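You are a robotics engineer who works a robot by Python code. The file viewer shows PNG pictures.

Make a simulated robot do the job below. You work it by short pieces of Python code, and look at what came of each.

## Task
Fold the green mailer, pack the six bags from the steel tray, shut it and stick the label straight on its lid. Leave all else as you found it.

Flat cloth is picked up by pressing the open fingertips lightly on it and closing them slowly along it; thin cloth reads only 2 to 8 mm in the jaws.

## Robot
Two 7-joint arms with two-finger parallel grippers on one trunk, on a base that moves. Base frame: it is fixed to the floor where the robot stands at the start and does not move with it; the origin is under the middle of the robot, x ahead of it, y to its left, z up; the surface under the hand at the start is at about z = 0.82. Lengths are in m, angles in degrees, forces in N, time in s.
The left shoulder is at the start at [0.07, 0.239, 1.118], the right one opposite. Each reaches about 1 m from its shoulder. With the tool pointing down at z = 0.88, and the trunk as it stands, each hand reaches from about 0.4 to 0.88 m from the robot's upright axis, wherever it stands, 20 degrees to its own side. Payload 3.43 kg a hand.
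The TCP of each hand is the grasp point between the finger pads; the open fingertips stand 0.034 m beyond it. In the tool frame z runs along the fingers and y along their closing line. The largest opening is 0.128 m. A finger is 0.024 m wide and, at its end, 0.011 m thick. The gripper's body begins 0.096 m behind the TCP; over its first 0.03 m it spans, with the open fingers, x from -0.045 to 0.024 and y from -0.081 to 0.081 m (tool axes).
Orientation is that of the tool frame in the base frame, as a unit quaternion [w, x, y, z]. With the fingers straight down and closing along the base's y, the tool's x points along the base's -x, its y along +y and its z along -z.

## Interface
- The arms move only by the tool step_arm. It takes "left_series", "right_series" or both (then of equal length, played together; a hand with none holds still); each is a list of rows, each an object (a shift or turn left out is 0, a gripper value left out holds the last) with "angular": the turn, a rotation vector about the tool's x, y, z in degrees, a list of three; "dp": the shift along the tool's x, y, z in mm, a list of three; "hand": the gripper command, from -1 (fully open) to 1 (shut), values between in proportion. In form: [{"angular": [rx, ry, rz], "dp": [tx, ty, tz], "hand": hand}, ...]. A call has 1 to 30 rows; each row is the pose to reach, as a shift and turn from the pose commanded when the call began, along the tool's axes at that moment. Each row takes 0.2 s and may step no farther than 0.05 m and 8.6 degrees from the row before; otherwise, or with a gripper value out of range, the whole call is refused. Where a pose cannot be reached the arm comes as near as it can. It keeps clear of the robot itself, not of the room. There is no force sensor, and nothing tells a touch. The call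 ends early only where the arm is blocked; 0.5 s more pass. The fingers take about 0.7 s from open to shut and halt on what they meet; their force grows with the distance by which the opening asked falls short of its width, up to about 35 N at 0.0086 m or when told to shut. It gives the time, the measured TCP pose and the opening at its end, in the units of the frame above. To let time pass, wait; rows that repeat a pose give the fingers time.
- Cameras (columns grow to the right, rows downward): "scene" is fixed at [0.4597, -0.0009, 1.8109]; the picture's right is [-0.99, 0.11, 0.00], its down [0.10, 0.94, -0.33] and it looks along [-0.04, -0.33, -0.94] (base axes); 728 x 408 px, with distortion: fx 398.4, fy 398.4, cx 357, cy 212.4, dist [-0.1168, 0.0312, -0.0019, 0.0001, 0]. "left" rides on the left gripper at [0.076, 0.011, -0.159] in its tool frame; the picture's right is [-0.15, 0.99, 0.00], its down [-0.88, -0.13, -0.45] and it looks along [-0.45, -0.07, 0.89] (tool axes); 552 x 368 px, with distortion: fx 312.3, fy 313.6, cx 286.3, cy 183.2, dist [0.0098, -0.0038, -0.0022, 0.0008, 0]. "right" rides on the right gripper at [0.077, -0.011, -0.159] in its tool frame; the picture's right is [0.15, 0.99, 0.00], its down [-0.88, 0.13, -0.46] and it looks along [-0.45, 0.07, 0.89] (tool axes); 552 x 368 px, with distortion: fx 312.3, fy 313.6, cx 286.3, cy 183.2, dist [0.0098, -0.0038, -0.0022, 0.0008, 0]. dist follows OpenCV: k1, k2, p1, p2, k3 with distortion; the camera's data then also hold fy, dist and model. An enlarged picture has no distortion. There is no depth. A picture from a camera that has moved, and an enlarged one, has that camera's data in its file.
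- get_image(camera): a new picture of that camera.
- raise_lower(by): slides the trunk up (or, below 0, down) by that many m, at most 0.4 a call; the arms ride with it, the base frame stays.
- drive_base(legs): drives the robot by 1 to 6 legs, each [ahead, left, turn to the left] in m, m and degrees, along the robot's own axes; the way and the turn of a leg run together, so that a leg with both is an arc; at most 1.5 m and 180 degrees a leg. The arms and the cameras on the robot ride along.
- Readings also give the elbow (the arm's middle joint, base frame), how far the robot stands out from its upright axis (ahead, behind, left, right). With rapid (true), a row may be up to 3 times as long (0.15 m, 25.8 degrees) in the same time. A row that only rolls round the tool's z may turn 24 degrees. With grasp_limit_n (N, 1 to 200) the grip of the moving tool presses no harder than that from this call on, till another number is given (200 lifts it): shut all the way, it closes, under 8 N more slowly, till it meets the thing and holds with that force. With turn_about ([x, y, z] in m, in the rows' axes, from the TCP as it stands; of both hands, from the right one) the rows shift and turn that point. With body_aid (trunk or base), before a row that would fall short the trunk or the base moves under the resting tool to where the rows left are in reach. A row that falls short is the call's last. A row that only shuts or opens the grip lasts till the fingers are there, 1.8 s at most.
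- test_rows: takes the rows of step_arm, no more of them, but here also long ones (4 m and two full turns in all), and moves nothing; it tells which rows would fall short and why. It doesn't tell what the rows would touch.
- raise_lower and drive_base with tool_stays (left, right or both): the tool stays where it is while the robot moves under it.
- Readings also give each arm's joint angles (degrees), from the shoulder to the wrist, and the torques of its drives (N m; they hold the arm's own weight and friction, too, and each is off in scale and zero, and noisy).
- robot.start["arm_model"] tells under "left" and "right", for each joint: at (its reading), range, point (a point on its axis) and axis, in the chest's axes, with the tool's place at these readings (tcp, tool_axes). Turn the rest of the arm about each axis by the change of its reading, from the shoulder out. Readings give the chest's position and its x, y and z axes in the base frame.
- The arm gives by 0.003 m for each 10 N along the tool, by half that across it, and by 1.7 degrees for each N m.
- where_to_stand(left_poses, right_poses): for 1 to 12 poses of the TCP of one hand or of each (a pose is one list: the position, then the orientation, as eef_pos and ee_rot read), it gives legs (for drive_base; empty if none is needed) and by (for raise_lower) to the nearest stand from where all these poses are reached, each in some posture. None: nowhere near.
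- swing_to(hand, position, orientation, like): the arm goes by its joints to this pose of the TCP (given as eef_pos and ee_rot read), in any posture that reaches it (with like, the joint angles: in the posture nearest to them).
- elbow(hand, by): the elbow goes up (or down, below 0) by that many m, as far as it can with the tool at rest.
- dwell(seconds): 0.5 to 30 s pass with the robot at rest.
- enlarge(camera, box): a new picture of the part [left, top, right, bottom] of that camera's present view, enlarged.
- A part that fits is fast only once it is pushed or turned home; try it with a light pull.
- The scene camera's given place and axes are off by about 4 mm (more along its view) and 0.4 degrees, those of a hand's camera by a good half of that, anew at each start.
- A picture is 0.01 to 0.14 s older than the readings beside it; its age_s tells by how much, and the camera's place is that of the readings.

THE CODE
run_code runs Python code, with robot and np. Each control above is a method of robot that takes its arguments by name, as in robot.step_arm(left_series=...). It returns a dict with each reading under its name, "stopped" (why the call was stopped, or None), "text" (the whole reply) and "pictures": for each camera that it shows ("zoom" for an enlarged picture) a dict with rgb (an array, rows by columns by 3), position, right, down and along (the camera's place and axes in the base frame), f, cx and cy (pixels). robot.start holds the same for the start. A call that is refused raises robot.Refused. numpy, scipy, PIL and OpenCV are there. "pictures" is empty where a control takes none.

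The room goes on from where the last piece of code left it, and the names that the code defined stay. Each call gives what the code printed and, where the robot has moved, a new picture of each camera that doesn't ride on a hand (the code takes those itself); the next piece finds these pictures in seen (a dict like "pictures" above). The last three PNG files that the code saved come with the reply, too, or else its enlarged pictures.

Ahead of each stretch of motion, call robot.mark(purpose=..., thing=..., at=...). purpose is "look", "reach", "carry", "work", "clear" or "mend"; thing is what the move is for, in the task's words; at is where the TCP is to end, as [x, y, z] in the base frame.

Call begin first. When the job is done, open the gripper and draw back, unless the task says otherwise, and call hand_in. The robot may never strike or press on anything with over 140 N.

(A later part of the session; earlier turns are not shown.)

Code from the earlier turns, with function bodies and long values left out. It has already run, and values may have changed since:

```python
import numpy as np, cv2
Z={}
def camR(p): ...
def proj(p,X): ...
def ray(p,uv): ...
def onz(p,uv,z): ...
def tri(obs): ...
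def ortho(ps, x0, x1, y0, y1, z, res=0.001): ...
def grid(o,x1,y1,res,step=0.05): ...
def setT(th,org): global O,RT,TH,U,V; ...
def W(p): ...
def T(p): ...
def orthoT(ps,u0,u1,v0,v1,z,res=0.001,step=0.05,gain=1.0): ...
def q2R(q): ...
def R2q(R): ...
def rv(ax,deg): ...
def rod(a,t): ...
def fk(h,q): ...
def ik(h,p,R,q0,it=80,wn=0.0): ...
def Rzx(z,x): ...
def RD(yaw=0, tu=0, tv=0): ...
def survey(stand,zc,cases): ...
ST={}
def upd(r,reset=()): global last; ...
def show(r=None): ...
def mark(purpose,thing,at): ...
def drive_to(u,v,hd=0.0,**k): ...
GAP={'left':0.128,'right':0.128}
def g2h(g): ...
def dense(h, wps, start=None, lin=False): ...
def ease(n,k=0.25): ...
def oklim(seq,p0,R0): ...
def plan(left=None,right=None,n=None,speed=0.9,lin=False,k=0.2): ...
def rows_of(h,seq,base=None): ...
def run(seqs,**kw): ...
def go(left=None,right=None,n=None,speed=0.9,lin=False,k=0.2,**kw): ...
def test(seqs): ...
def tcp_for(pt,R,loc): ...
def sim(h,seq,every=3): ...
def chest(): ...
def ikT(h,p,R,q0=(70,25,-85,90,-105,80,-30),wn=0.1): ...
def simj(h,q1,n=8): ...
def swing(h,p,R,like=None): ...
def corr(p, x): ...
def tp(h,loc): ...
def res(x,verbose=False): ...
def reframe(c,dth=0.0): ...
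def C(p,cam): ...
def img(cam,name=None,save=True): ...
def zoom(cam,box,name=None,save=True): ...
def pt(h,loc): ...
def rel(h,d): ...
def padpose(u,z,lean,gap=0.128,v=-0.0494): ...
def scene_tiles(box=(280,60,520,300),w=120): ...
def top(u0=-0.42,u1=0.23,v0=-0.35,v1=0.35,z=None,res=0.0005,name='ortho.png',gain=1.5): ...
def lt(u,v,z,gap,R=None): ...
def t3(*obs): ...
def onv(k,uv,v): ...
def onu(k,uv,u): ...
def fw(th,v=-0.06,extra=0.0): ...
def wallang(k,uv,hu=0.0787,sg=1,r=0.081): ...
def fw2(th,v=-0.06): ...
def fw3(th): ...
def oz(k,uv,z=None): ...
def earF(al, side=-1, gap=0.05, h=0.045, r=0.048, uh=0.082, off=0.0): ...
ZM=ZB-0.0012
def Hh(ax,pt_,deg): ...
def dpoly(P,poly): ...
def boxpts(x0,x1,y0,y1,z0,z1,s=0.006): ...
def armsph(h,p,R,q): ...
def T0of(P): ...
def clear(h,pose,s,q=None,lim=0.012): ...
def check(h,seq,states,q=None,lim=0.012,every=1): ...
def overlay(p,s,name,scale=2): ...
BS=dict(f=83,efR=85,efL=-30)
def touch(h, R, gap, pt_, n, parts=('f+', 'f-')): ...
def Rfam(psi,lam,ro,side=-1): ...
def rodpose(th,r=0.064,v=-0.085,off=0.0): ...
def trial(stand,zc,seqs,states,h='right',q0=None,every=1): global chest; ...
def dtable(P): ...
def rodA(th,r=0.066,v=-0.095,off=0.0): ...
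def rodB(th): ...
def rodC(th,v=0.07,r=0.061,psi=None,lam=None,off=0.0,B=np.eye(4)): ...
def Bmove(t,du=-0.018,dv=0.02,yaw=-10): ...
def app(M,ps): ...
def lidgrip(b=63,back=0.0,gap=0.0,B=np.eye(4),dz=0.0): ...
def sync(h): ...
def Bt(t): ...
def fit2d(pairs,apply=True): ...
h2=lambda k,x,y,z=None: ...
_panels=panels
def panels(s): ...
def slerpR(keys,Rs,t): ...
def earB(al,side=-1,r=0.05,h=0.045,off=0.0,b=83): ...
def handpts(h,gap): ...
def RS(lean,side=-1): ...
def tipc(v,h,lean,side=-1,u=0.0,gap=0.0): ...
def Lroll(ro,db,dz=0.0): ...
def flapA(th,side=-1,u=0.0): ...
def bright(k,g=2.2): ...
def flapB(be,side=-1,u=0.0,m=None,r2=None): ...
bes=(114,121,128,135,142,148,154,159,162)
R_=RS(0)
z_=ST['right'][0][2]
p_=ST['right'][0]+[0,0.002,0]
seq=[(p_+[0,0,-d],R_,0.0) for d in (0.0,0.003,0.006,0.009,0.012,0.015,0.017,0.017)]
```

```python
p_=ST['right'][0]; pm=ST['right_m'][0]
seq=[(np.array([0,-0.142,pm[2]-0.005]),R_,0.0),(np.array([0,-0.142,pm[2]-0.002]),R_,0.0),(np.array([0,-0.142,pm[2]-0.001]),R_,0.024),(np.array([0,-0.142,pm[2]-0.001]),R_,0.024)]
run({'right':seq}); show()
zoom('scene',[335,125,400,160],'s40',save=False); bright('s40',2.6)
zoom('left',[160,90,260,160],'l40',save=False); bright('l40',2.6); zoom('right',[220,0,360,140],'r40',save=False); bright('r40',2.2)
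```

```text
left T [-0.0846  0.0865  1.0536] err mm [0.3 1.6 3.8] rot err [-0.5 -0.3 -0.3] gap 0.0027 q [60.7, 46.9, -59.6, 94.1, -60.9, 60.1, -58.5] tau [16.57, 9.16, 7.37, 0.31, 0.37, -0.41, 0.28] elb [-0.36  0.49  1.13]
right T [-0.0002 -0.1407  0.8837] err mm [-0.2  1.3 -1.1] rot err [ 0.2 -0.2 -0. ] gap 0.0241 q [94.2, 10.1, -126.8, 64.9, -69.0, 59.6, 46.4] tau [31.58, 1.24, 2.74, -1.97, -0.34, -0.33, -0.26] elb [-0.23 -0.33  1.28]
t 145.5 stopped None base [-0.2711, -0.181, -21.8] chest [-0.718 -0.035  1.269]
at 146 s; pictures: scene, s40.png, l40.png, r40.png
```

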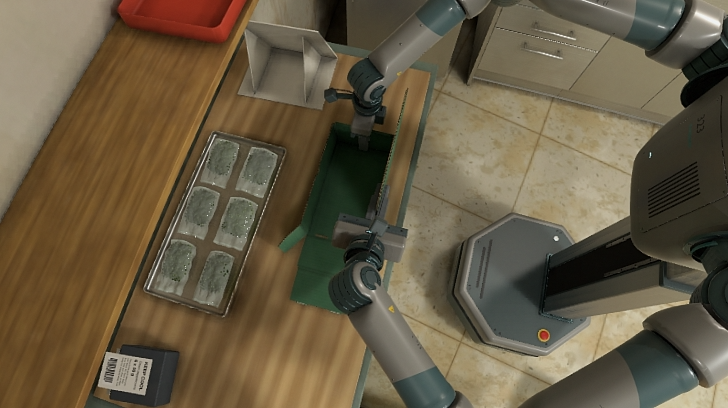

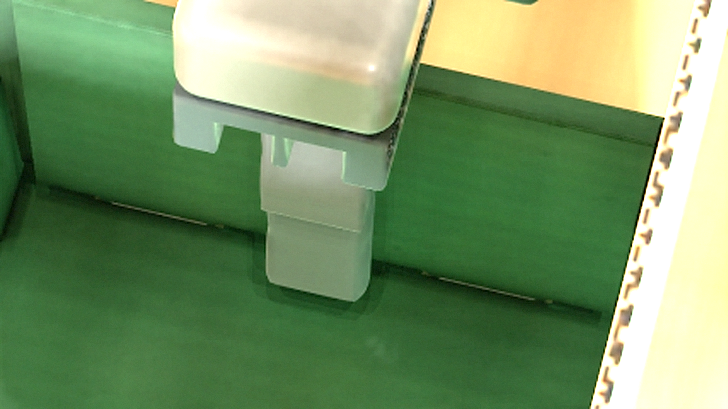

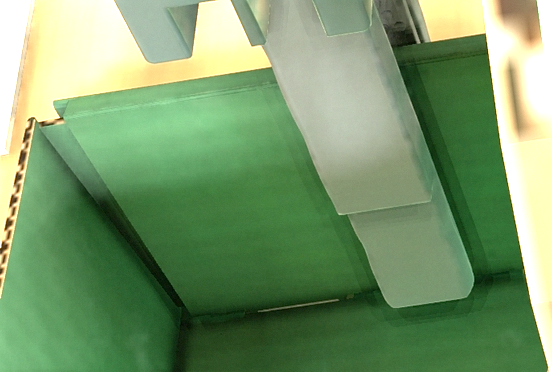

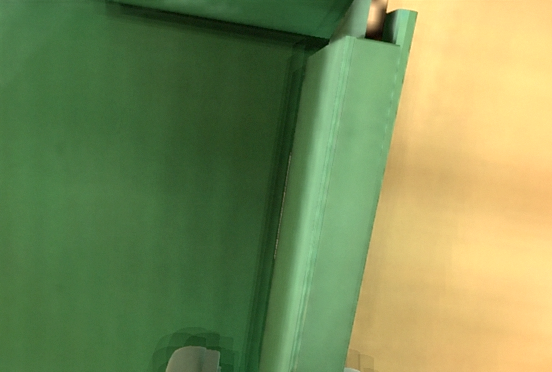

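```python
BS.update(oR=90,iR=180,ebR=90,efR=90,b=86,lid=0,f=85)
def earF2(al,side=1,r=0.05,h=0.045,off=0.0,f=85):
    a=np.radians(al); d=np.array([-np.sin(a),side*np.cos(a),0]); n=np.array([np.cos(a),side*np.sin(a),0])
    R=RD(180*side,np.interp(al,[-35,30,100,165],[3,0,-4,-8]),np.interp(al,[-35,60,140],[8,10,4])*side)
    M=Hh([0,-1,0],[0.0787,0,ZM],f-90)
    c=np.array([0.0787,side*0.142,ZM+h])+r*d+n*(0.0014+off); c=M[:3,:3]@c+M[:3,3]
    return (touch('right' if side<0 else 'left',R,0.0,c,M[:3,:3]@n),R,0.0)
pL,RLc=ST['left']; zb=RLc[:,2]
e0=earB(0,1,off=0.014,b=85)
wl=[(pL-zb*0.004,None,0.04),(pL-zb*0.11,None,0.04),([-0.108,0.275,1.03],e0[1],0.02),([-0.118,0.265,0.925],e0[1],0.0),e0]
sA=plan(left=wl,speed=0.8)['left']; alsB=[0,9,19,29,38,46,54,62,70,78,86,95,105,115,125,135,145,154,161,165]
sB=[earB(a,1,b=85) for a in alsB]
alsF=[-33,-20,-5,10,25,40,55,70,85,100,115,130,145,157,165,169]; sF=[earF2(a) for a in alsF]
print(oklim(sA+sB,*ST['left']))
for st in ((-0.718,-0.035),(-0.62,0.0)):
    print(st); q=trial(st,1.269,sA+sB,[BS]*len(sA)+[dict(BS,ebL=a) for a in alsB],h='left',every=3)
    trial(st,1.269,sF,[dict(BS,ebL=88,efL=a) for a in alsF],h='left',q0=q,every=3)
```

```text
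True
(-0.718, -0.035)
l 0 [-0.085  0.085  1.05 ] [ 61  44 -61  92 -62  61 -58] f+/lid:0 f+/tuck:2 f+/dL:3
l 3 [-0.085  0.149  1.094] [ 64  50 -58  91 -56  68 -61] 
l 6 [-0.1    0.258  1.063] [ 57  62 -55  92 -54  65 -65] 
l 9 [-0.117  0.27   0.954] [ 45  63 -56  92 -54  54 -73] 
l 12 [-0.117  0.22   0.895] [ 42  57 -59  91 -59  48 -73] 
l 15 [-0.084  0.222  0.899] [ 50  52 -62  81 -59  60 -70] f-/ebL:2
l 18 [-0.057  0.213  0.904] [ 59  46 -68  72 -62  68 -55] f+/ebL:6 f-/ebL:2
l 21 [-0.038  0.194  0.909] [ 66  41 -75  69 -66  71 -30] f+/ebL:2 f-/ebL:4
l 24 [-0.027  0.169  0.912] [ 72  35 -81  64 -69  76  -8] f+/ebL:1 body/dL:3
l 27 [-0.027  0.137  0.914] [ 77  28 -87  61 -72  81  16] f+/ebL:1
l 30 [-0.038  0.113  0.913] [ 79  24 -91  61 -73  84  30] f+/ebL:1 f-/ebL:5
l 32 [-0.046  0.105  0.913] [ 79  23 -92  62 -74  85  35] f+/ebL:1 f-/ebL:3
l 0 [0.127 0.179 0.909] [ 81   7 -94  14 -79  81   6] f+/efL:3 f-/efL:0 IK30mm/1deg
l 3 [0.09  0.199 0.912] [ 81  15 -94  30 -80  78  13] f+/efL:1 f-/efL:2
l 6 [0.05  0.19  0.915] [ 82  26 -96  56 -83  73  28] f+/efL:1
l 9 [0.029 0.15  0.917] [ 84  27 -98  67 -88  70  40] f+/efL:1
l 12 [0.036 0.113 0.916] [  85   22 -100   67  -92   69   46] f+/efL:1 f-/efL:7
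l 15 [0.054 0.098 0.915] [  84   19 -100   62  -92   69   45] f+/efL:1 f-/efL:3
(-0.62, 0.0)
l 0 [-0.085  0.085  1.05 ] [ 59  50 -64 113 -69  50 -45] f+/lid:0 f+/tuck:2 f+/dL:3
l 3 [-0.085  0.149  1.094] [ 60  57 -59 113 -60  56 -50] 
l 6 [-0.1    0.258  1.063] [ 51  72 -56 114 -55  52 -59] 
l 9 [-0.117  0.27   0.954] [ 39  72 -60 112 -56  40 -69] 
l 12 [-0.117  0.22   0.895] [ 38  65 -65 111 -65  34 -66] 
l 15 [-0.084  0.222  0.899] [ 45  61 -66 103 -64  46 -61] f-/ebL:2
l 18 [-0.057  0.213  0.904] [ 54  55 -71  97 -66  56 -44] f+/ebL:6 f-/ebL:2
l 21 [-0.038  0.194  0.909] [ 62  51 -77  95 -72  61 -16] f+/ebL:2 f-/ebL:4
l 24 [-0.027  0.169  0.912] [ 69  44 -82  91 -74  67   9] f+/ebL:1 body/dL:3
l 27 [-0.027  0.137  0.914] [ 75  37 -88  88 -77  74  34] f+/ebL:1
l 30 [-0.038  0.113  0.913] [ 77  31 -92  87 -77  78  49] f+/ebL:1 f-/ebL:5
l 32 [-0.046  0.105  0.913] [ 78  30 -93  88 -78  79  53] f+/ebL:1 f-/ebL:3
l 0 [0.127 0.179 0.909] [ 81  23 -93  57 -85  78  33] f+/efL:3 f-/efL:0
l 3 [0.09  0.199 0.912] [ 81  31 -94  72 -87  75  40] f+/efL:1 f-/efL:2
l 6 [0.05  0.19  0.915] [ 81  36 -94  85 -91  72  49] f+/efL:1
l 9 [0.029 0.15  0.917] [ 82  33 -96  92 -97  72  60] f+/efL:1
l 12 [0.036 0.113 0.916] [  83   28  -98   91 -101   73   66] f+/efL:1 f-/efL:7
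l 15 [0.054 0.098 0.915] [  83   25  -97   87 -102   72   65] f+/efL:1 f-/efL:3
at 146 s; pictures: none, as the robot has not moved
```

```python
mark('reach','left ears of the green mailer',e0[0])
r=drive_to(-0.62,0.0,hd=-1.0,tool_stays='both'); show()
pm=ST['right_m'][0]
mark('work','green mailer (hold it by its right wall)',[0,-0.1415,pm[2]])
run({'right':[(np.array([0,-0.1415,pm[2]+0.002]),R_,0.024),(np.array([0,-0.1415,pm[2]+0.002]),R_,0.0),(np.array([0,-0.1415,pm[2]+0.002]),R_,0.0),(np.array([0,-0.1415,pm[2]+0.002]),R_,0.0),(np.array([0,-0.1415,pm[2]-0.002]),R_,0.0),(np.array([0,-0.1415,pm[2]-0.005]),R_,0.0)]},grasp_limit_n=200); show()
pL,RLc=ST['left']; zb=RLc[:,2]
wl=[(pL-zb*0.11+[-0.004,0,0],None,0.05),([-0.112,0.275,1.03],e0[1],0.02),([-0.122,0.265,0.925],e0[1],0.0),(e0[0]+[-0.004,0.03,0.005],e0[1],0.0)]
GAP['left']=0.05
sA=[(pL,RLc,0.05),(pL,RLc,0.05)]+plan(left=wl,speed=0.8)['left']; test({'left':sA})
mark('reach','back left ear of the green mailer',e0[0])
run({'left':sA}); show()
s_=zoom('scene',[260,80,470,330],'s41',save=False); overlay(s_,BS,'ov.png'); img('left','L41',save=False); overlay(Z['L41'],dict(BS,stand=False),'ov2.png')
```

```text
left T [-0.0842  0.0855  1.0538] err mm [0. 0. 0.] rot err [0. 0. 0.] gap 0.0027 q [56.9, 53.1, -62.4, 116.7, -71.0, 48.0, -43.4] tau [14.39, 8.88, 6.02, 0.47, 0.34, 0.26, 0.55] elb [-0.29  0.56  1.13]
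right T [-0.001  -0.1423  0.884 ] err mm [0. 0. 0.] rot err [0. 0. 0.] gap 0.0241 q [101.9, 19.4, -133.9, 94.2, -79.5, 49.7, 65.8] tau [28.06, 0.11, 3.49, -1.38, -0.18, -0.15, -0.28] elb [-0.15 -0.37  1.34]
t 148.6 stopped None base [-0.1564, -0.1842, -21.6] chest [-0.612  0.001  1.272]
left T [-0.0845  0.0855  1.0542] err mm [-0.3 -0.   0.4] rot err [ 0.1 -0.1  0.2] gap 0.0027 q [56.7, 53.1, -62.5, 116.7, -71.4, 47.8, -43.4] tau [15.17, 8.31, 8.19, 1.3, 0.65, -1.02, 0.26] elb [-0.29  0.56  1.14]
right T [ 0.0006 -0.1441  0.8861] err mm [ 0.6 -2.6  7.1] rot err [-0.3  0.2  0.3] gap 0.0089 q [98.5, 21.4, -128.4, 93.2, -82.7, 54.8, 65.4] tau [21.81, -1.58, 2.32, 0.44, -0.18, -1.22, -0.02] elb [-0.15 -0.38  1.32]
t 150.4 stopped None base [-0.1565, -0.1842, -21.6] chest [-0.612  0.     1.274]
13 rows: every row is in reach
left T [-0.1201  0.2467  0.8988] err mm [ 0.9 -3.2 -0.9] rot err [-0.1 -0.1  0. ] gap 0.0002 q [33.0, 70.3, -61.2, 111.6, -58.1, 34.2, -72.9] tau [11.94, 17.22, 8.16, 1.78, 0.31, -0.62, 0.28] elb [-0.43  0.63  1.14]
right T [-0.0003 -0.1407  0.885 ] err mm [-0.3  0.8  6. ] rot err [-0.  -0.5  0.1] gap 0.0089 q [98.6, 21.5, -128.5, 93.6, -83.4, 54.3, 66.3] tau [22.63, 0.56, 0.1, -0.04, -0.75, -0.65, 0.08] elb [-0.15 -0.38  1.31]
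t 154.7 stopped None base [-0.1565, -0.1842, -21.6] chest [-0.614  0.001  1.273]
at 155 s; pictures: scene, ov.png, ov2.png
```

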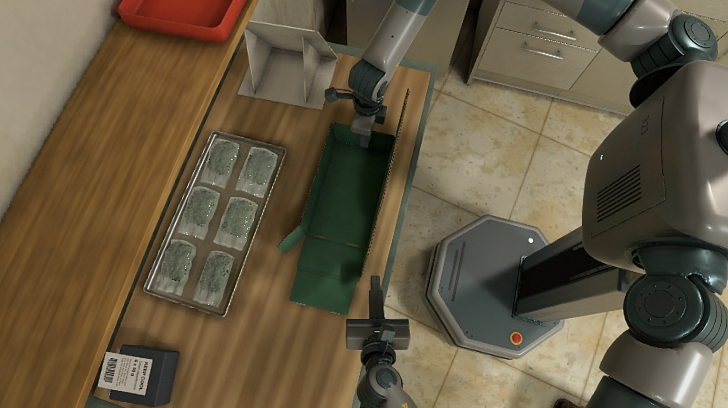

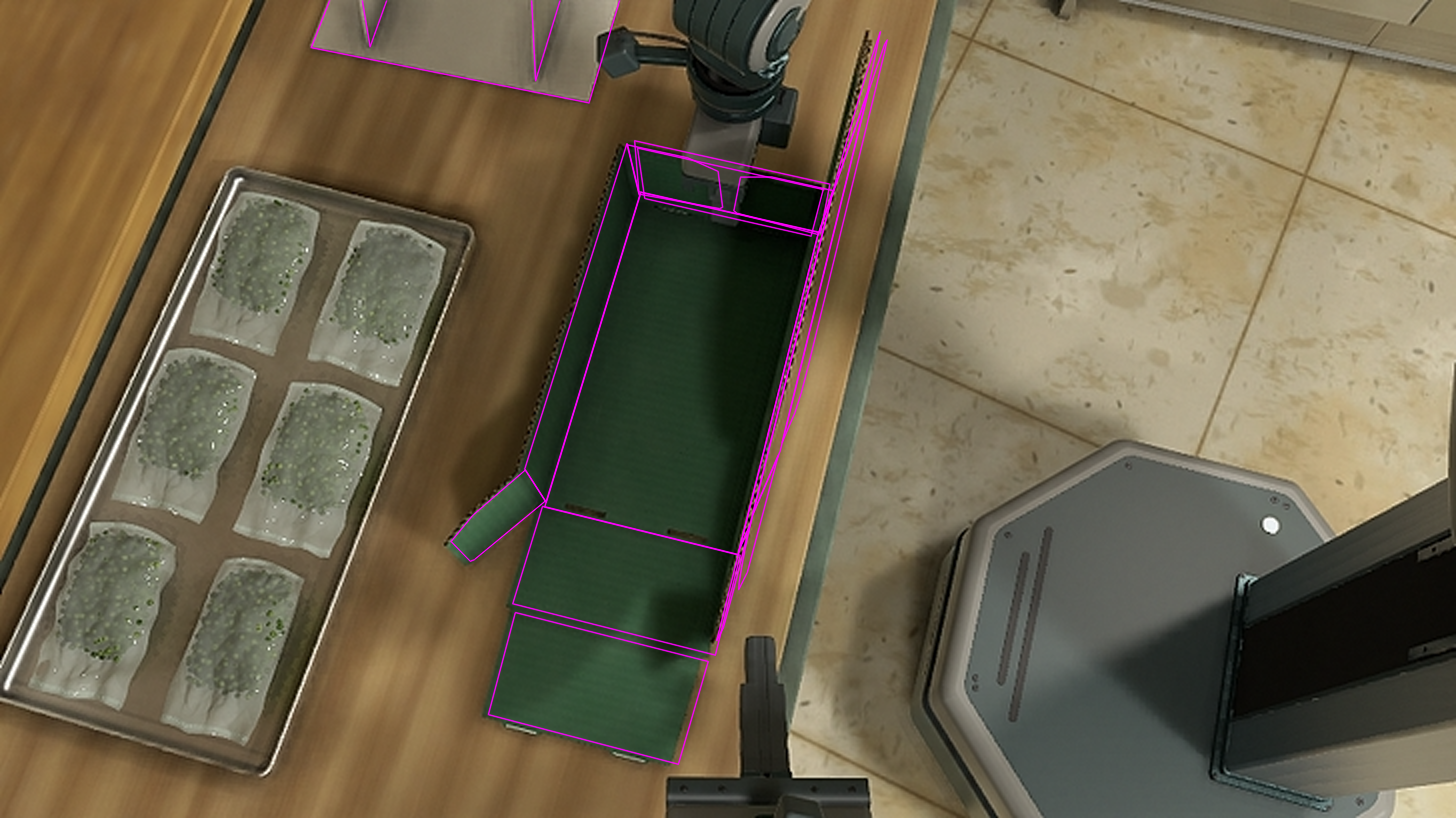

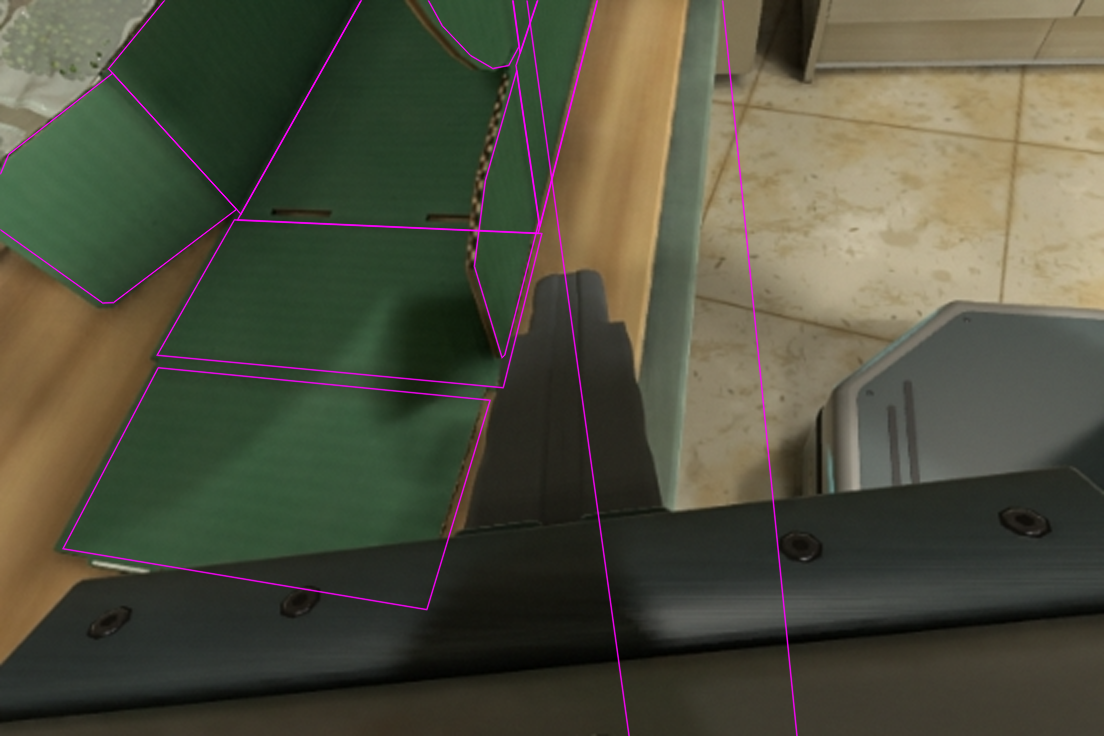

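```python
reframe([0.002,0.0],-0.2); BS.update(b=87,f=83.5)
sB=plan(left=[earB(0,1,b=87,off=0.008)],n=3)['left']+[earB(a,1,b=87) for a in alsB[1:]]
Rp=(ST['right'][0]+[0,0,-0.003],ST['right'][1],0.0)
mark('work','back left ear of the green mailer',sB[-1][0])
run({'left':sB,'right':[Rp]*len(sB)}); img('left','L42',save=False); overlay(Z['L42'],dict(BS,ebL=163,stand=False),'ov2.png')
f0=earF2(-35,off=0.012,f=83.5)
wl=[(earB(140,1,b=87,h=0.05)[0],None,0.0),(earB(112,1,b=87,h=0.065)[0]+[0.002,0,0],RD(180,10,14),0.0),([-0.012,0.168,ZM+0.125],RD(180,6,12),0.0),([0.07,0.185,ZM+0.145],f0[1],0.0),(f0[0]+[0,0,0.05],f0[1],0.0),f0]
sq=plan(left=wl,speed=0.65); check('left',sq['left'],dict(BS,ebL=88),lim=0.008)
```

```text
l 0 [-0.034  0.116  0.915] [ 77  32 -91  88 -79  80  52] 
l 1 [-0.026  0.133  0.921] [ 78  34 -91  89 -80  79  51] f-/ebL:3
l 2 [-0.023  0.15   0.933] [ 79  38 -91  94 -83  77  54] f+/ebL:0 f-/ebL:0
l 3 [-0.014  0.166  0.957] [ 82  40 -91  96 -85  78  55] 
l 4 [0.005 0.175 0.968] [ 83  39 -91  93 -85  79  54] 
l 5 [0.036 0.182 0.976] [ 84  37 -91  88 -85  81  50] 
l 6 [0.067 0.185 0.979] [ 85  34 -91  81 -86  82  47] 
l 7 [0.1   0.181 0.976] [ 85  30 -91  72 -85  82  42] 
l 8 [0.132 0.172 0.965] [ 84  25 -91  61 -85  82  36] 
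l 9 [0.139 0.17  0.949] [ 83  23 -91  58 -85  81  34] 
l 10 [0.139 0.17  0.923] [ 81  23 -91  56 -86  79  33] 
l 11 [0.139 0.17  0.906] [ 80  22 -92  55 -86  78  33] f-/efL:6
at 160 s; pictures: scene, ov2.png
```

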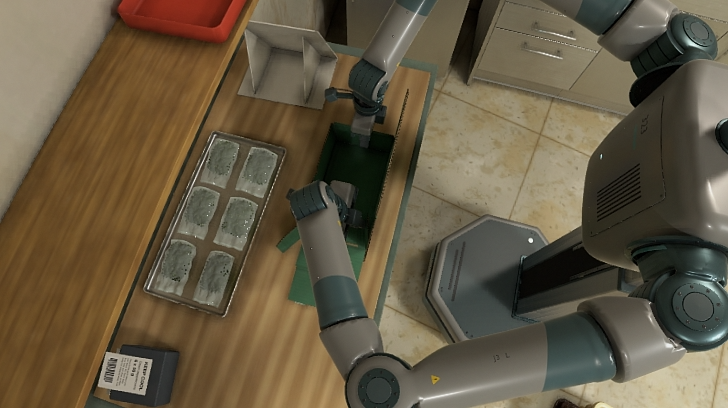

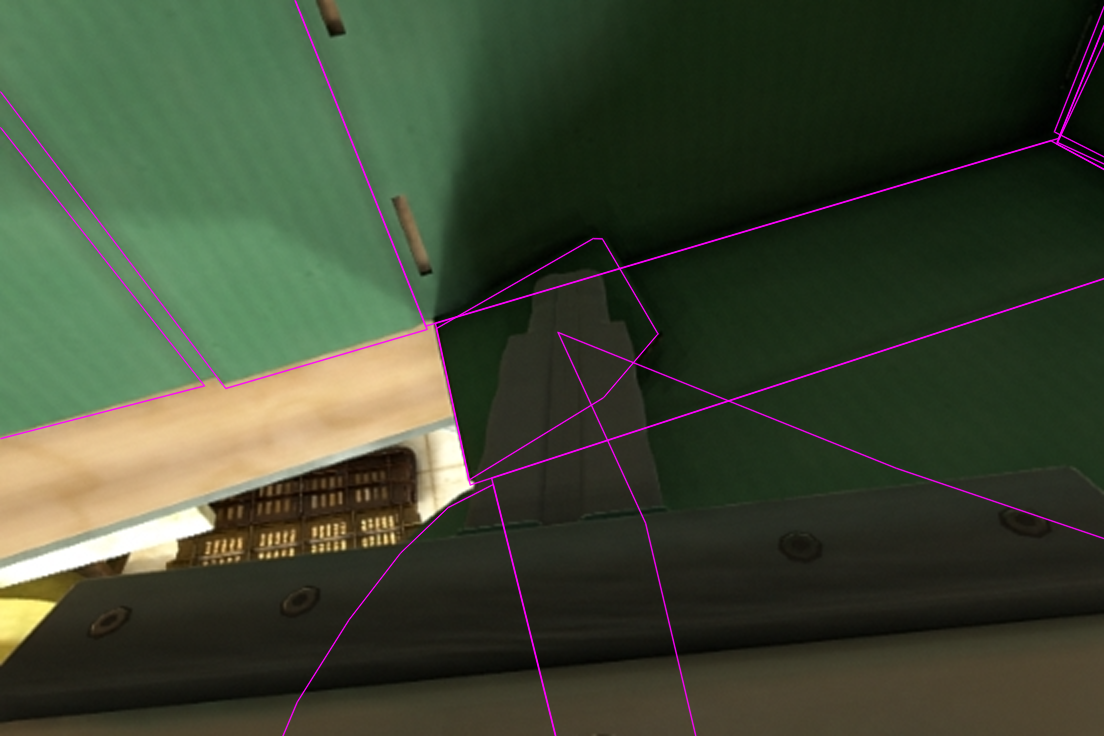

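```python
mark('reach','front left ear of the green mailer',f0[0]); run(sq)
sF=[earF2(a,f=84) for a in alsF]
mark('work','front left ear of the green mailer',sF[-1][0]); run({'left':sF}); show()
img('left','L43',save=False); overlay(Z['L43'],dict(BS,ebL=86,efL=165,stand=False),'ov2.png'); img('right','R43')
```

```text
left T [0.0552 0.0948 0.917 ] err mm [ 0.3 -3.3  2. ] rot err [ 0.2  0.2 -0.2] gap 0.0002 q [81.4, 27.2, -95.4, 90.2, -103.6, 74.0, 66.3] tau [22.6, 3.1, 9.09, -1.29, -0.24, -0.71, 0.19] elb [-0.15  0.4   1.21]
right T [-0.0006 -0.1414  0.8847] err mm [0.9 0.1 8.7] rot err [-0.1 -0.7  0.1] gap 0.009 q [97.8, 22.2, -126.7, 94.0, -85.0, 55.8, 66.8] tau [19.83, -0.41, -0.3, 0.7, -0.14, -0.66, -0.05] elb [-0.15 -0.39  1.31]
t 166.1 stopped None base [-0.1565, -0.1842, -21.6] chest [-0.613 -0.003  1.272]
at 166 s; pictures: scene, ov2.png, R43.png
```

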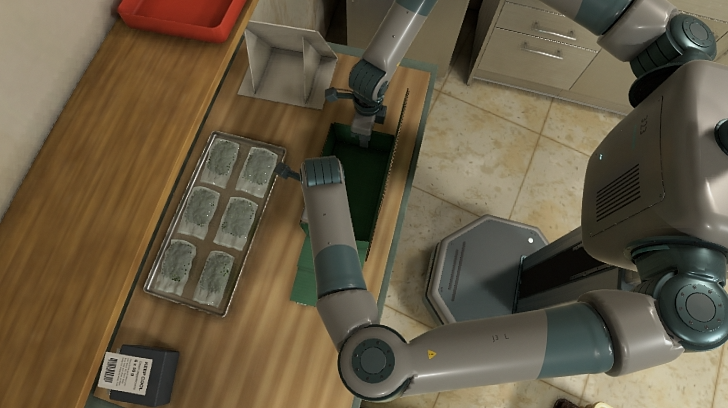

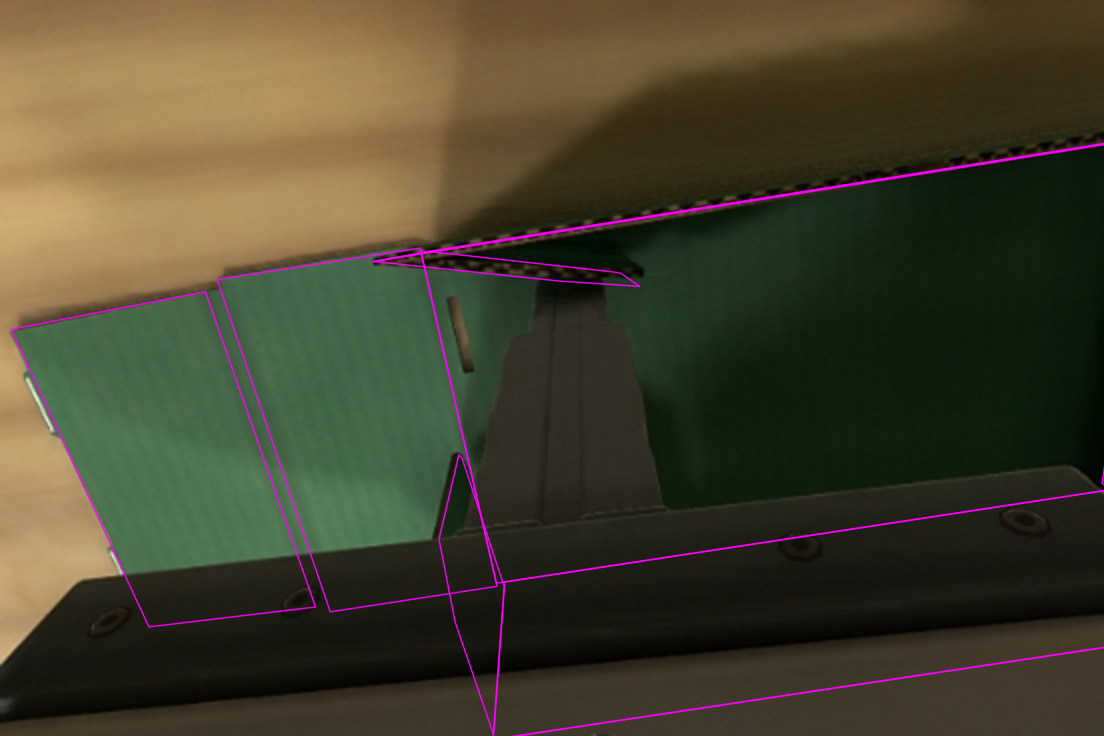

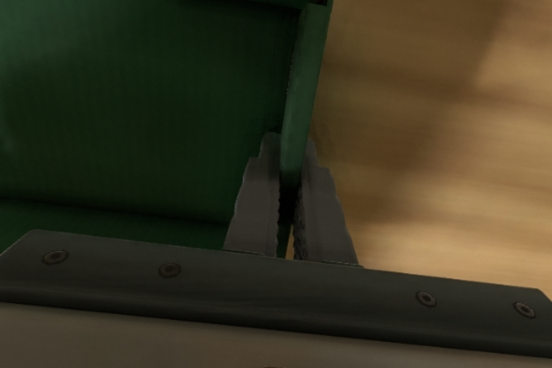

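```python
reframe([0.002,0.0],-0.3); BS.update(ebL=84,efL=84)
pm,Rm=ST['left_m']; off=pm-ST['left'][0]; print(off); ST['left']=(ST['left'][0]+[0,-0.003,0.001],ST['left'][1])
wl=[earF2(148,f=84),earF2(122,f=84,h=0.048),earF2(98,f=84,h=0.052),earF2(76,f=84,h=0.056,off=0.004),tipc(0.25,0.06,26,1,u=0.015),tipc(0.337,0.045,35,1)]
s1=plan(left=wl,speed=0.62)['left']
pR,RRc=ST['right']
def Rroll(ro,dz=0.0):
    p,R,g=app(Hh([1,0,0],[0,-0.1474,ZM-0.008],ro),(pR,RRc,0.0)); return (p+[0,0,dz],R,0.0)
tt=ease(6,0.4)
s2={'right':[Rroll(7.5*t,0.004*t) for t in tt],'left':[tipc(0.337+0.003*np.sin(np.pi*t),0.045-0.025*t,35,1) for t in tt]}
test({'left':s1}); check('left',s1,BS,lim=0.006,every=3); check('right',[Rroll(7.5)],dict(BS,B=Hh([1,0,0],[0,-0.146,ZM],6)),lim=0.02)
mark('reach','left side flap of the green mailer',tipc(0.305,0.02,35,1)[0])
run({'left':s1}); run(s2); show()
Bm=Hh([1,0,0],[0,-0.146,ZM],6)
img('left','L44',save=False); overlay(Z['L44'],dict(BS,B=Bm,stand=False),'ov2.png'); s_=zoom('scene',[260,80,470,330],'s44',save=False); overlay(s_,dict(BS,B=Bm),'ov.png')
```

```text
[ 0.0003 -0.0033  0.002 ]
11 rows: every row is in reach
l 0 [0.043 0.106 0.916] [  81   29  -95   92 -103   74   66] 
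l 3 [0.039 0.185 0.928] [ 80  39 -92  91 -93  72  53] 
l 6 [0.016 0.26  0.925] [ 74  51 -86  90 -79  66  34] 
l 9 [0.002 0.342 0.911] [ 68  59 -82  83 -67  66  14] 
l 10 [0.    0.357 0.907] [ 67  59 -81  81 -65  67  11] 
r 0 [-0.003 -0.148  0.876] [  95   27 -124   93  -83   51   60] f+/base:8 f+/efR:1 f+/ebR:1 f+/oR:1 f+/iR:3 f+/table:8 f-/base:8 f-/efR:1 f-/ebR:1 f-/oR:1 f-/iR:1 f-/table:10 arm2/lid:28 arm2/tuck:21
left T [-0.0002  0.3585  0.8811] err mm [-0.2  2.  -1. ] rot err [-0.2  0.   0.1] gap 0.0002 q [64.4, 58.6, -81.1, 79.0, -64.5, 65.1, 8.6] tau [16.85, 10.38, 9.34, -0.93, 0.31, -0.46, 0.22] elb [-0.32  0.58  1.17]
right T [-0.0023 -0.1476  0.8849] err mm [0.4 0.5 4.6] rot err [-0.5 -0.4  0.2] gap 0.009 q [96.0, 27.4, -124.4, 94.9, -83.7, 51.4, 61.8] tau [23.56, 0.33, 2.29, 0.15, -0.08, -0.44, -0.2] elb [-0.17 -0.42  1.3 ]
t 170.4 stopped None base [-0.1565, -0.1841, -21.6] chest [-0.616 -0.004  1.274]
at 170 s; pictures: scene, ov2.png, ov.png
```

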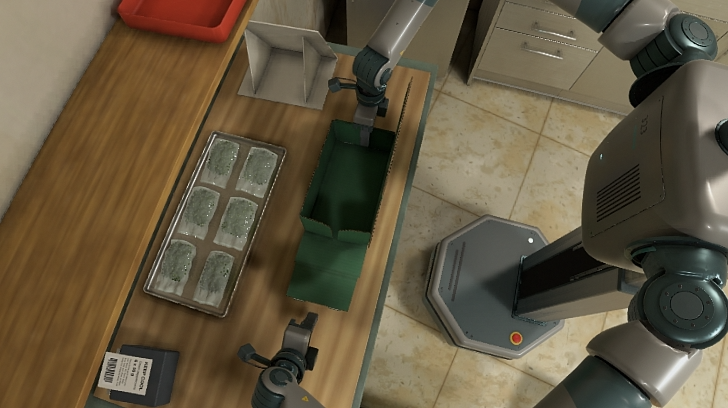

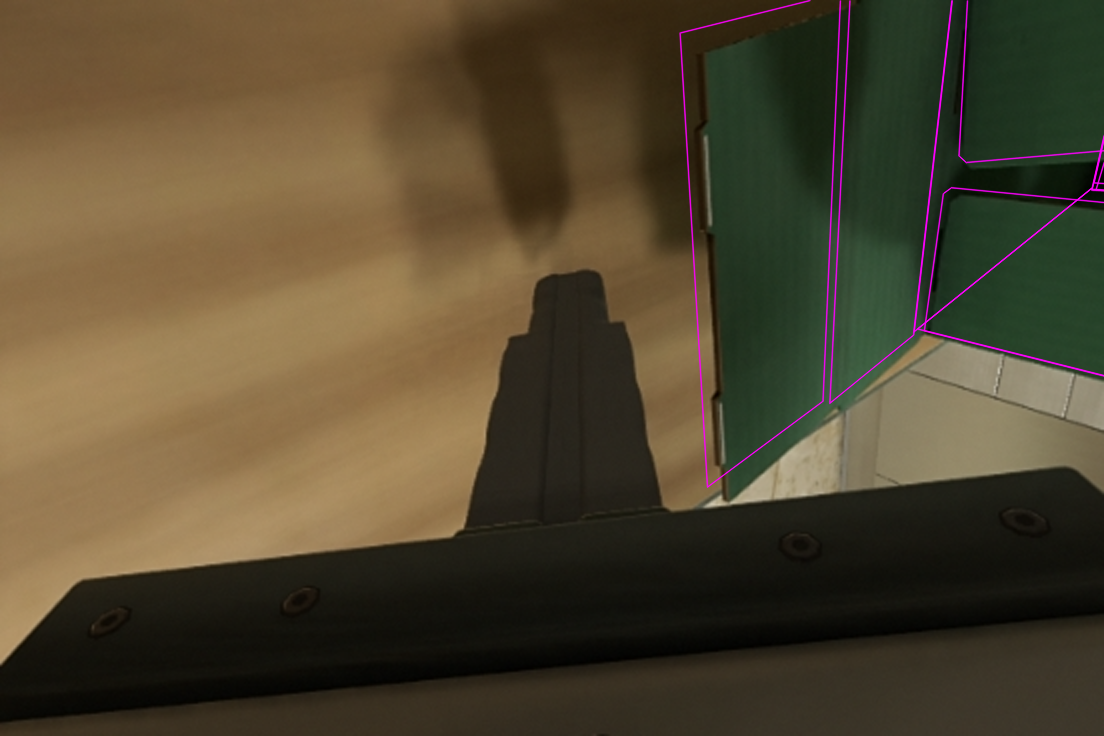

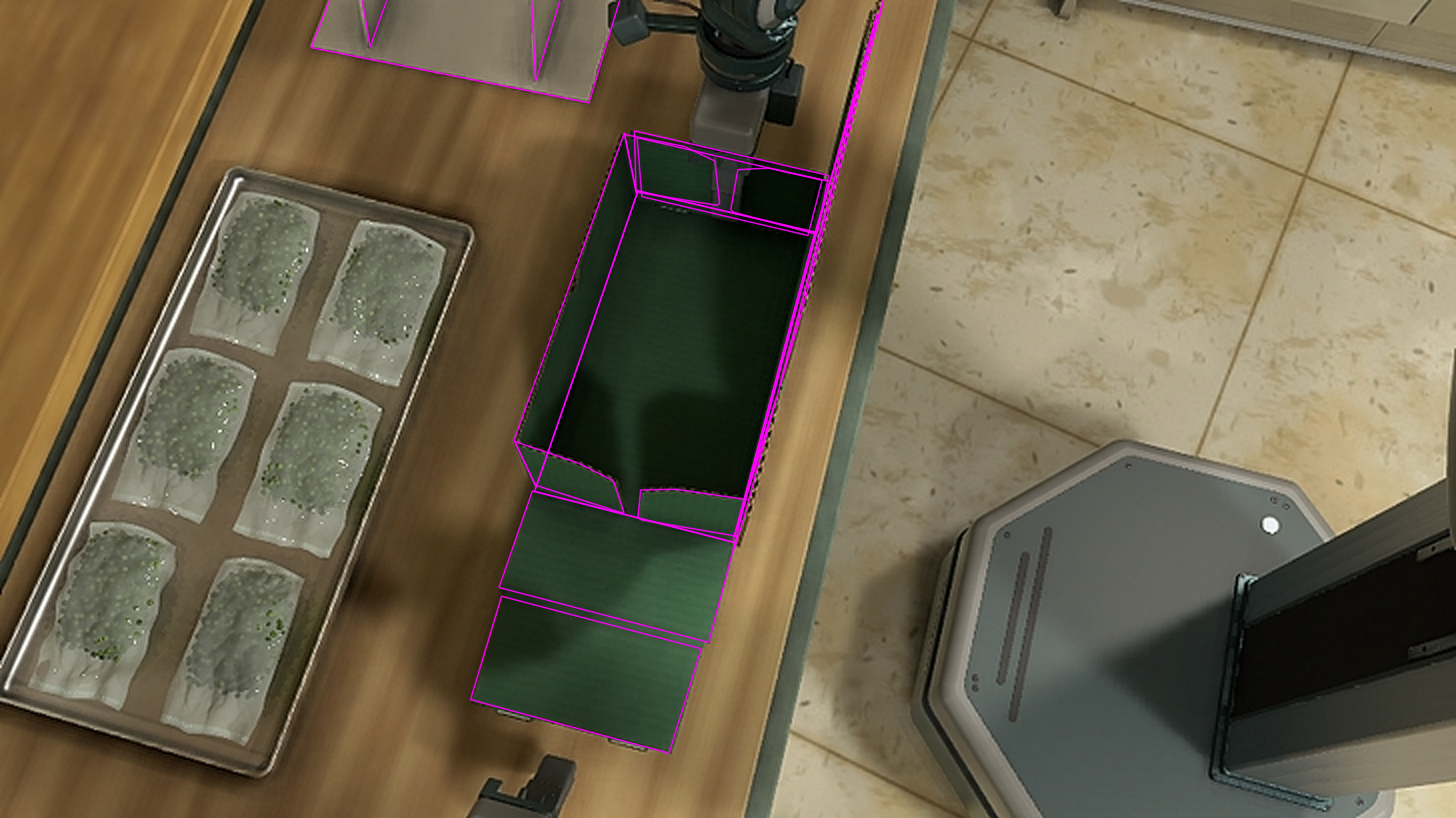

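```python
t3(('L44',351,26.5),('s44',235.3,349.3))
ST['left']=(ST['left'][0]+[0,0.0015,-0.0005],ST['left'][1])
s3={'left':[tipc(0.325,0.017,35,1),tipc(0.312,0.015,35,1),tipc(0.304,0.015,35,1)],'right':[Rroll(7.5,0.004)]*3}
for t,th in zip(ease(5,0.4),(12,14,17,21,25)):
    s3['right'].append(Rroll(7.5*(1-t),0.004*(1-t))); s3['left'].append(flapA(th,1))
for th in (31,38,46,55,64,73,81,87,90): s3['right'].append(Rroll(0)); s3['left'].append(flapA(th,1))
test(s3)
mark('work','left side wall of the green mailer',s3['left'][-1][0])
run(s3); show()
st=dict(BS,oL=86,iL=10,stand=False)
img('left','L45',save=False); overlay(Z['L45'],st,'ov2.png'); s_=zoom('scene',[260,80,470,330],'s45',save=False); overlay(s_,st,'ov.png')
```

```text
[0.0695 0.31   0.8914] h mm 56.0 [1.4 1.4]
17 rows: every row is in reach
left T [-0.0018  0.1666  1.0044] err mm [-1.8 -1.9 -0.4] rot err [ 0.2  0.1 -0. ] gap 0.0002 q [83.1, 45.4, -87.2, 100.3, -82.5, 70.8, 53.2] tau [20.62, 3.93, 9.29, -0.3, 0.26, -0.88, 0.25] elb [-0.22  0.51  1.24]
right T [-0.0021 -0.1422  0.8838] err mm [ 0.7 -0.7  7.8] rot err [ 0.1 -0.6  0.3] gap 0.009 q [97.4, 22.4, -126.3, 93.7, -85.1, 56.0, 66.4] tau [21.1, -0.82, 1.23, -0.53, 0.09, -0.78, -0.3] elb [-0.15 -0.38  1.31]
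t 174.4 stopped None base [-0.1565, -0.1841, -21.6] chest [-0.617 -0.004  1.274]
at 174 s; pictures: scene, ov2.png, ov.png
```

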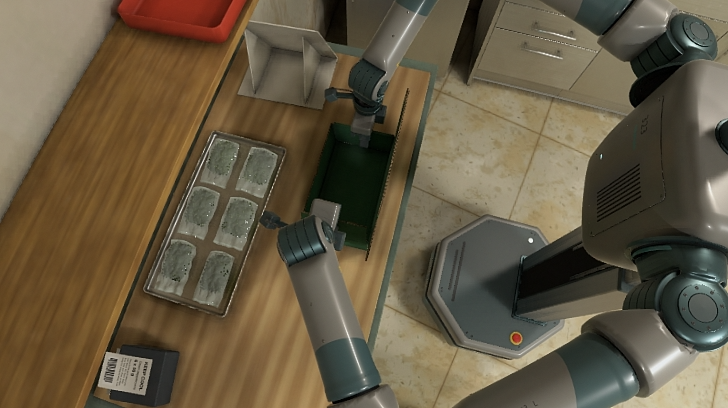

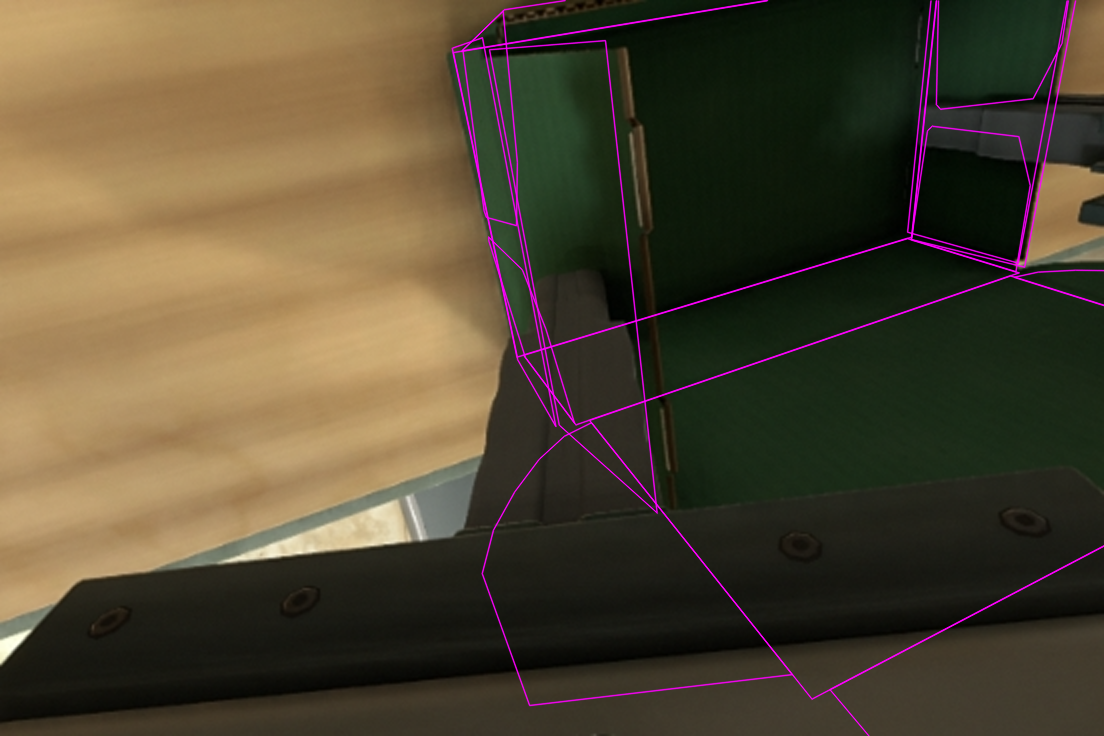

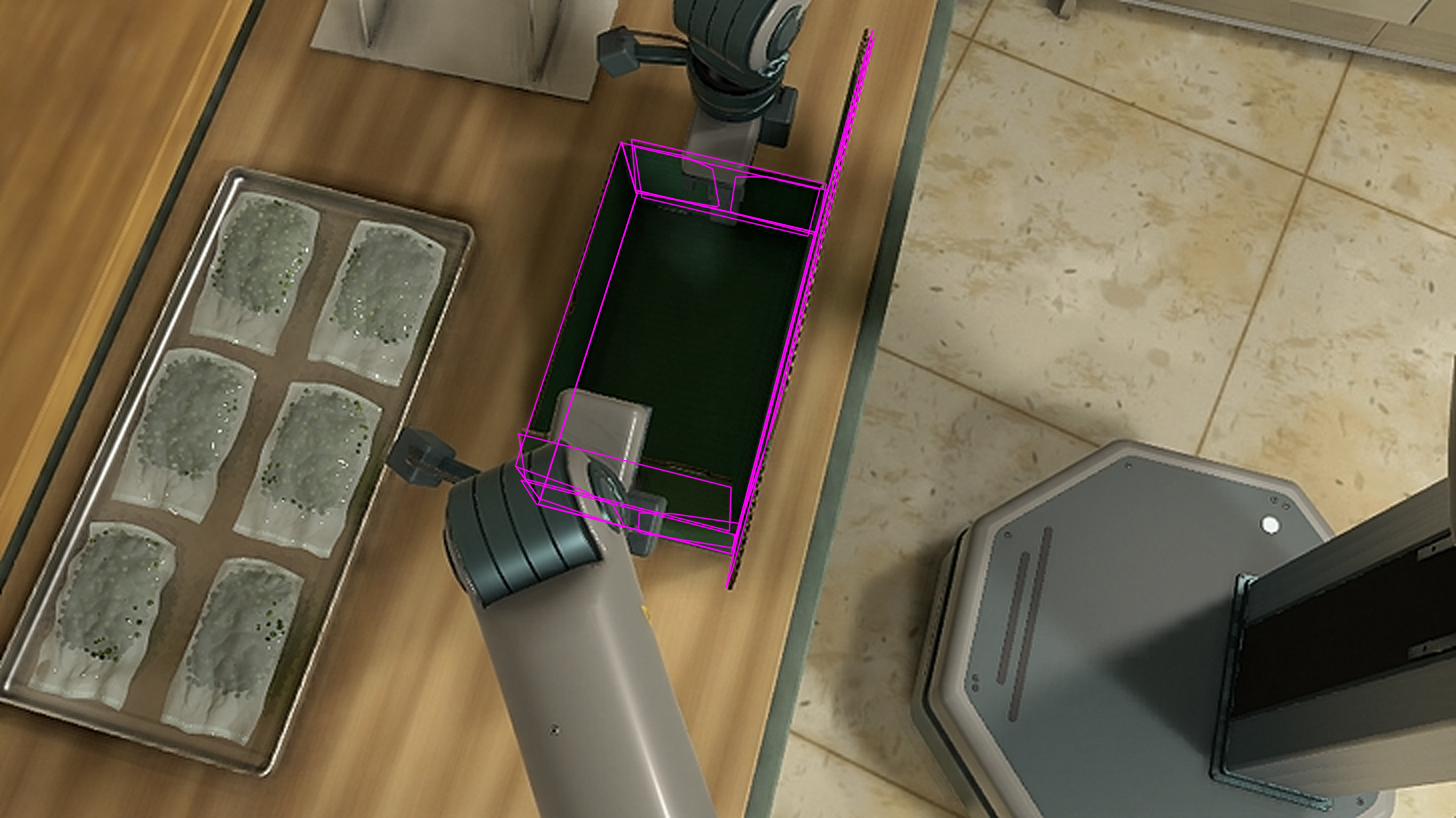

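```python
bes=(8,18,28,38,48,58,68,78,88,97,106,114,121,128,135,142,148,154,159,162)
seq=[flapB(b,1) for b in bes]
seq=[(s[0],s[1],max(s[2],seq[max(i-1,0)][2])) for i,s in enumerate(seq)]+[seq[-1]]
test({'left':seq}); print(oklim(seq,*ST['left']))
mark('work','left inner wall of the green mailer',seq[-1][0])
run({'left':seq}); show()
img('left','L46',save=False); bright('L46',2.0); overlay(Z['L46'],dict(BS,oL=90,iL=160,stand=False),'ov2.png'); img('right','R46',save=False); bright('R46',2.4)
```

```text
21 rows: every row is in reach
True
left T [0.0005 0.1335 0.8933] err mm [ 0.5 -1.1  0.3] rot err [ 0.1 -0.1 -0.2] gap 0.0294 q [81.9, 30.4, -99.6, 94.3, -98.4, 77.1, 66.0] tau [19.95, 4.06, 8.66, -1.0, 0.15, -0.52, 0.18] elb [-0.17  0.42  1.21]
right T [-0.002  -0.1422  0.8836] err mm [ 0.8 -0.7  7.6] rot err [ 0.1 -0.6  0.2] gap 0.009 q [97.4, 22.4, -126.3, 93.8, -85.1, 56.0, 66.6] tau [21.48, 0.02, 0.38, -0.04, -0.49, -0.79, -0.07] elb [-0.15 -0.39  1.31]
t 179.1 stopped None base [-0.1565, -0.1842, -21.6] chest [-0.617 -0.004  1.272]
at 179 s; pictures: scene, L46.png, ov2.png, R46.png
```

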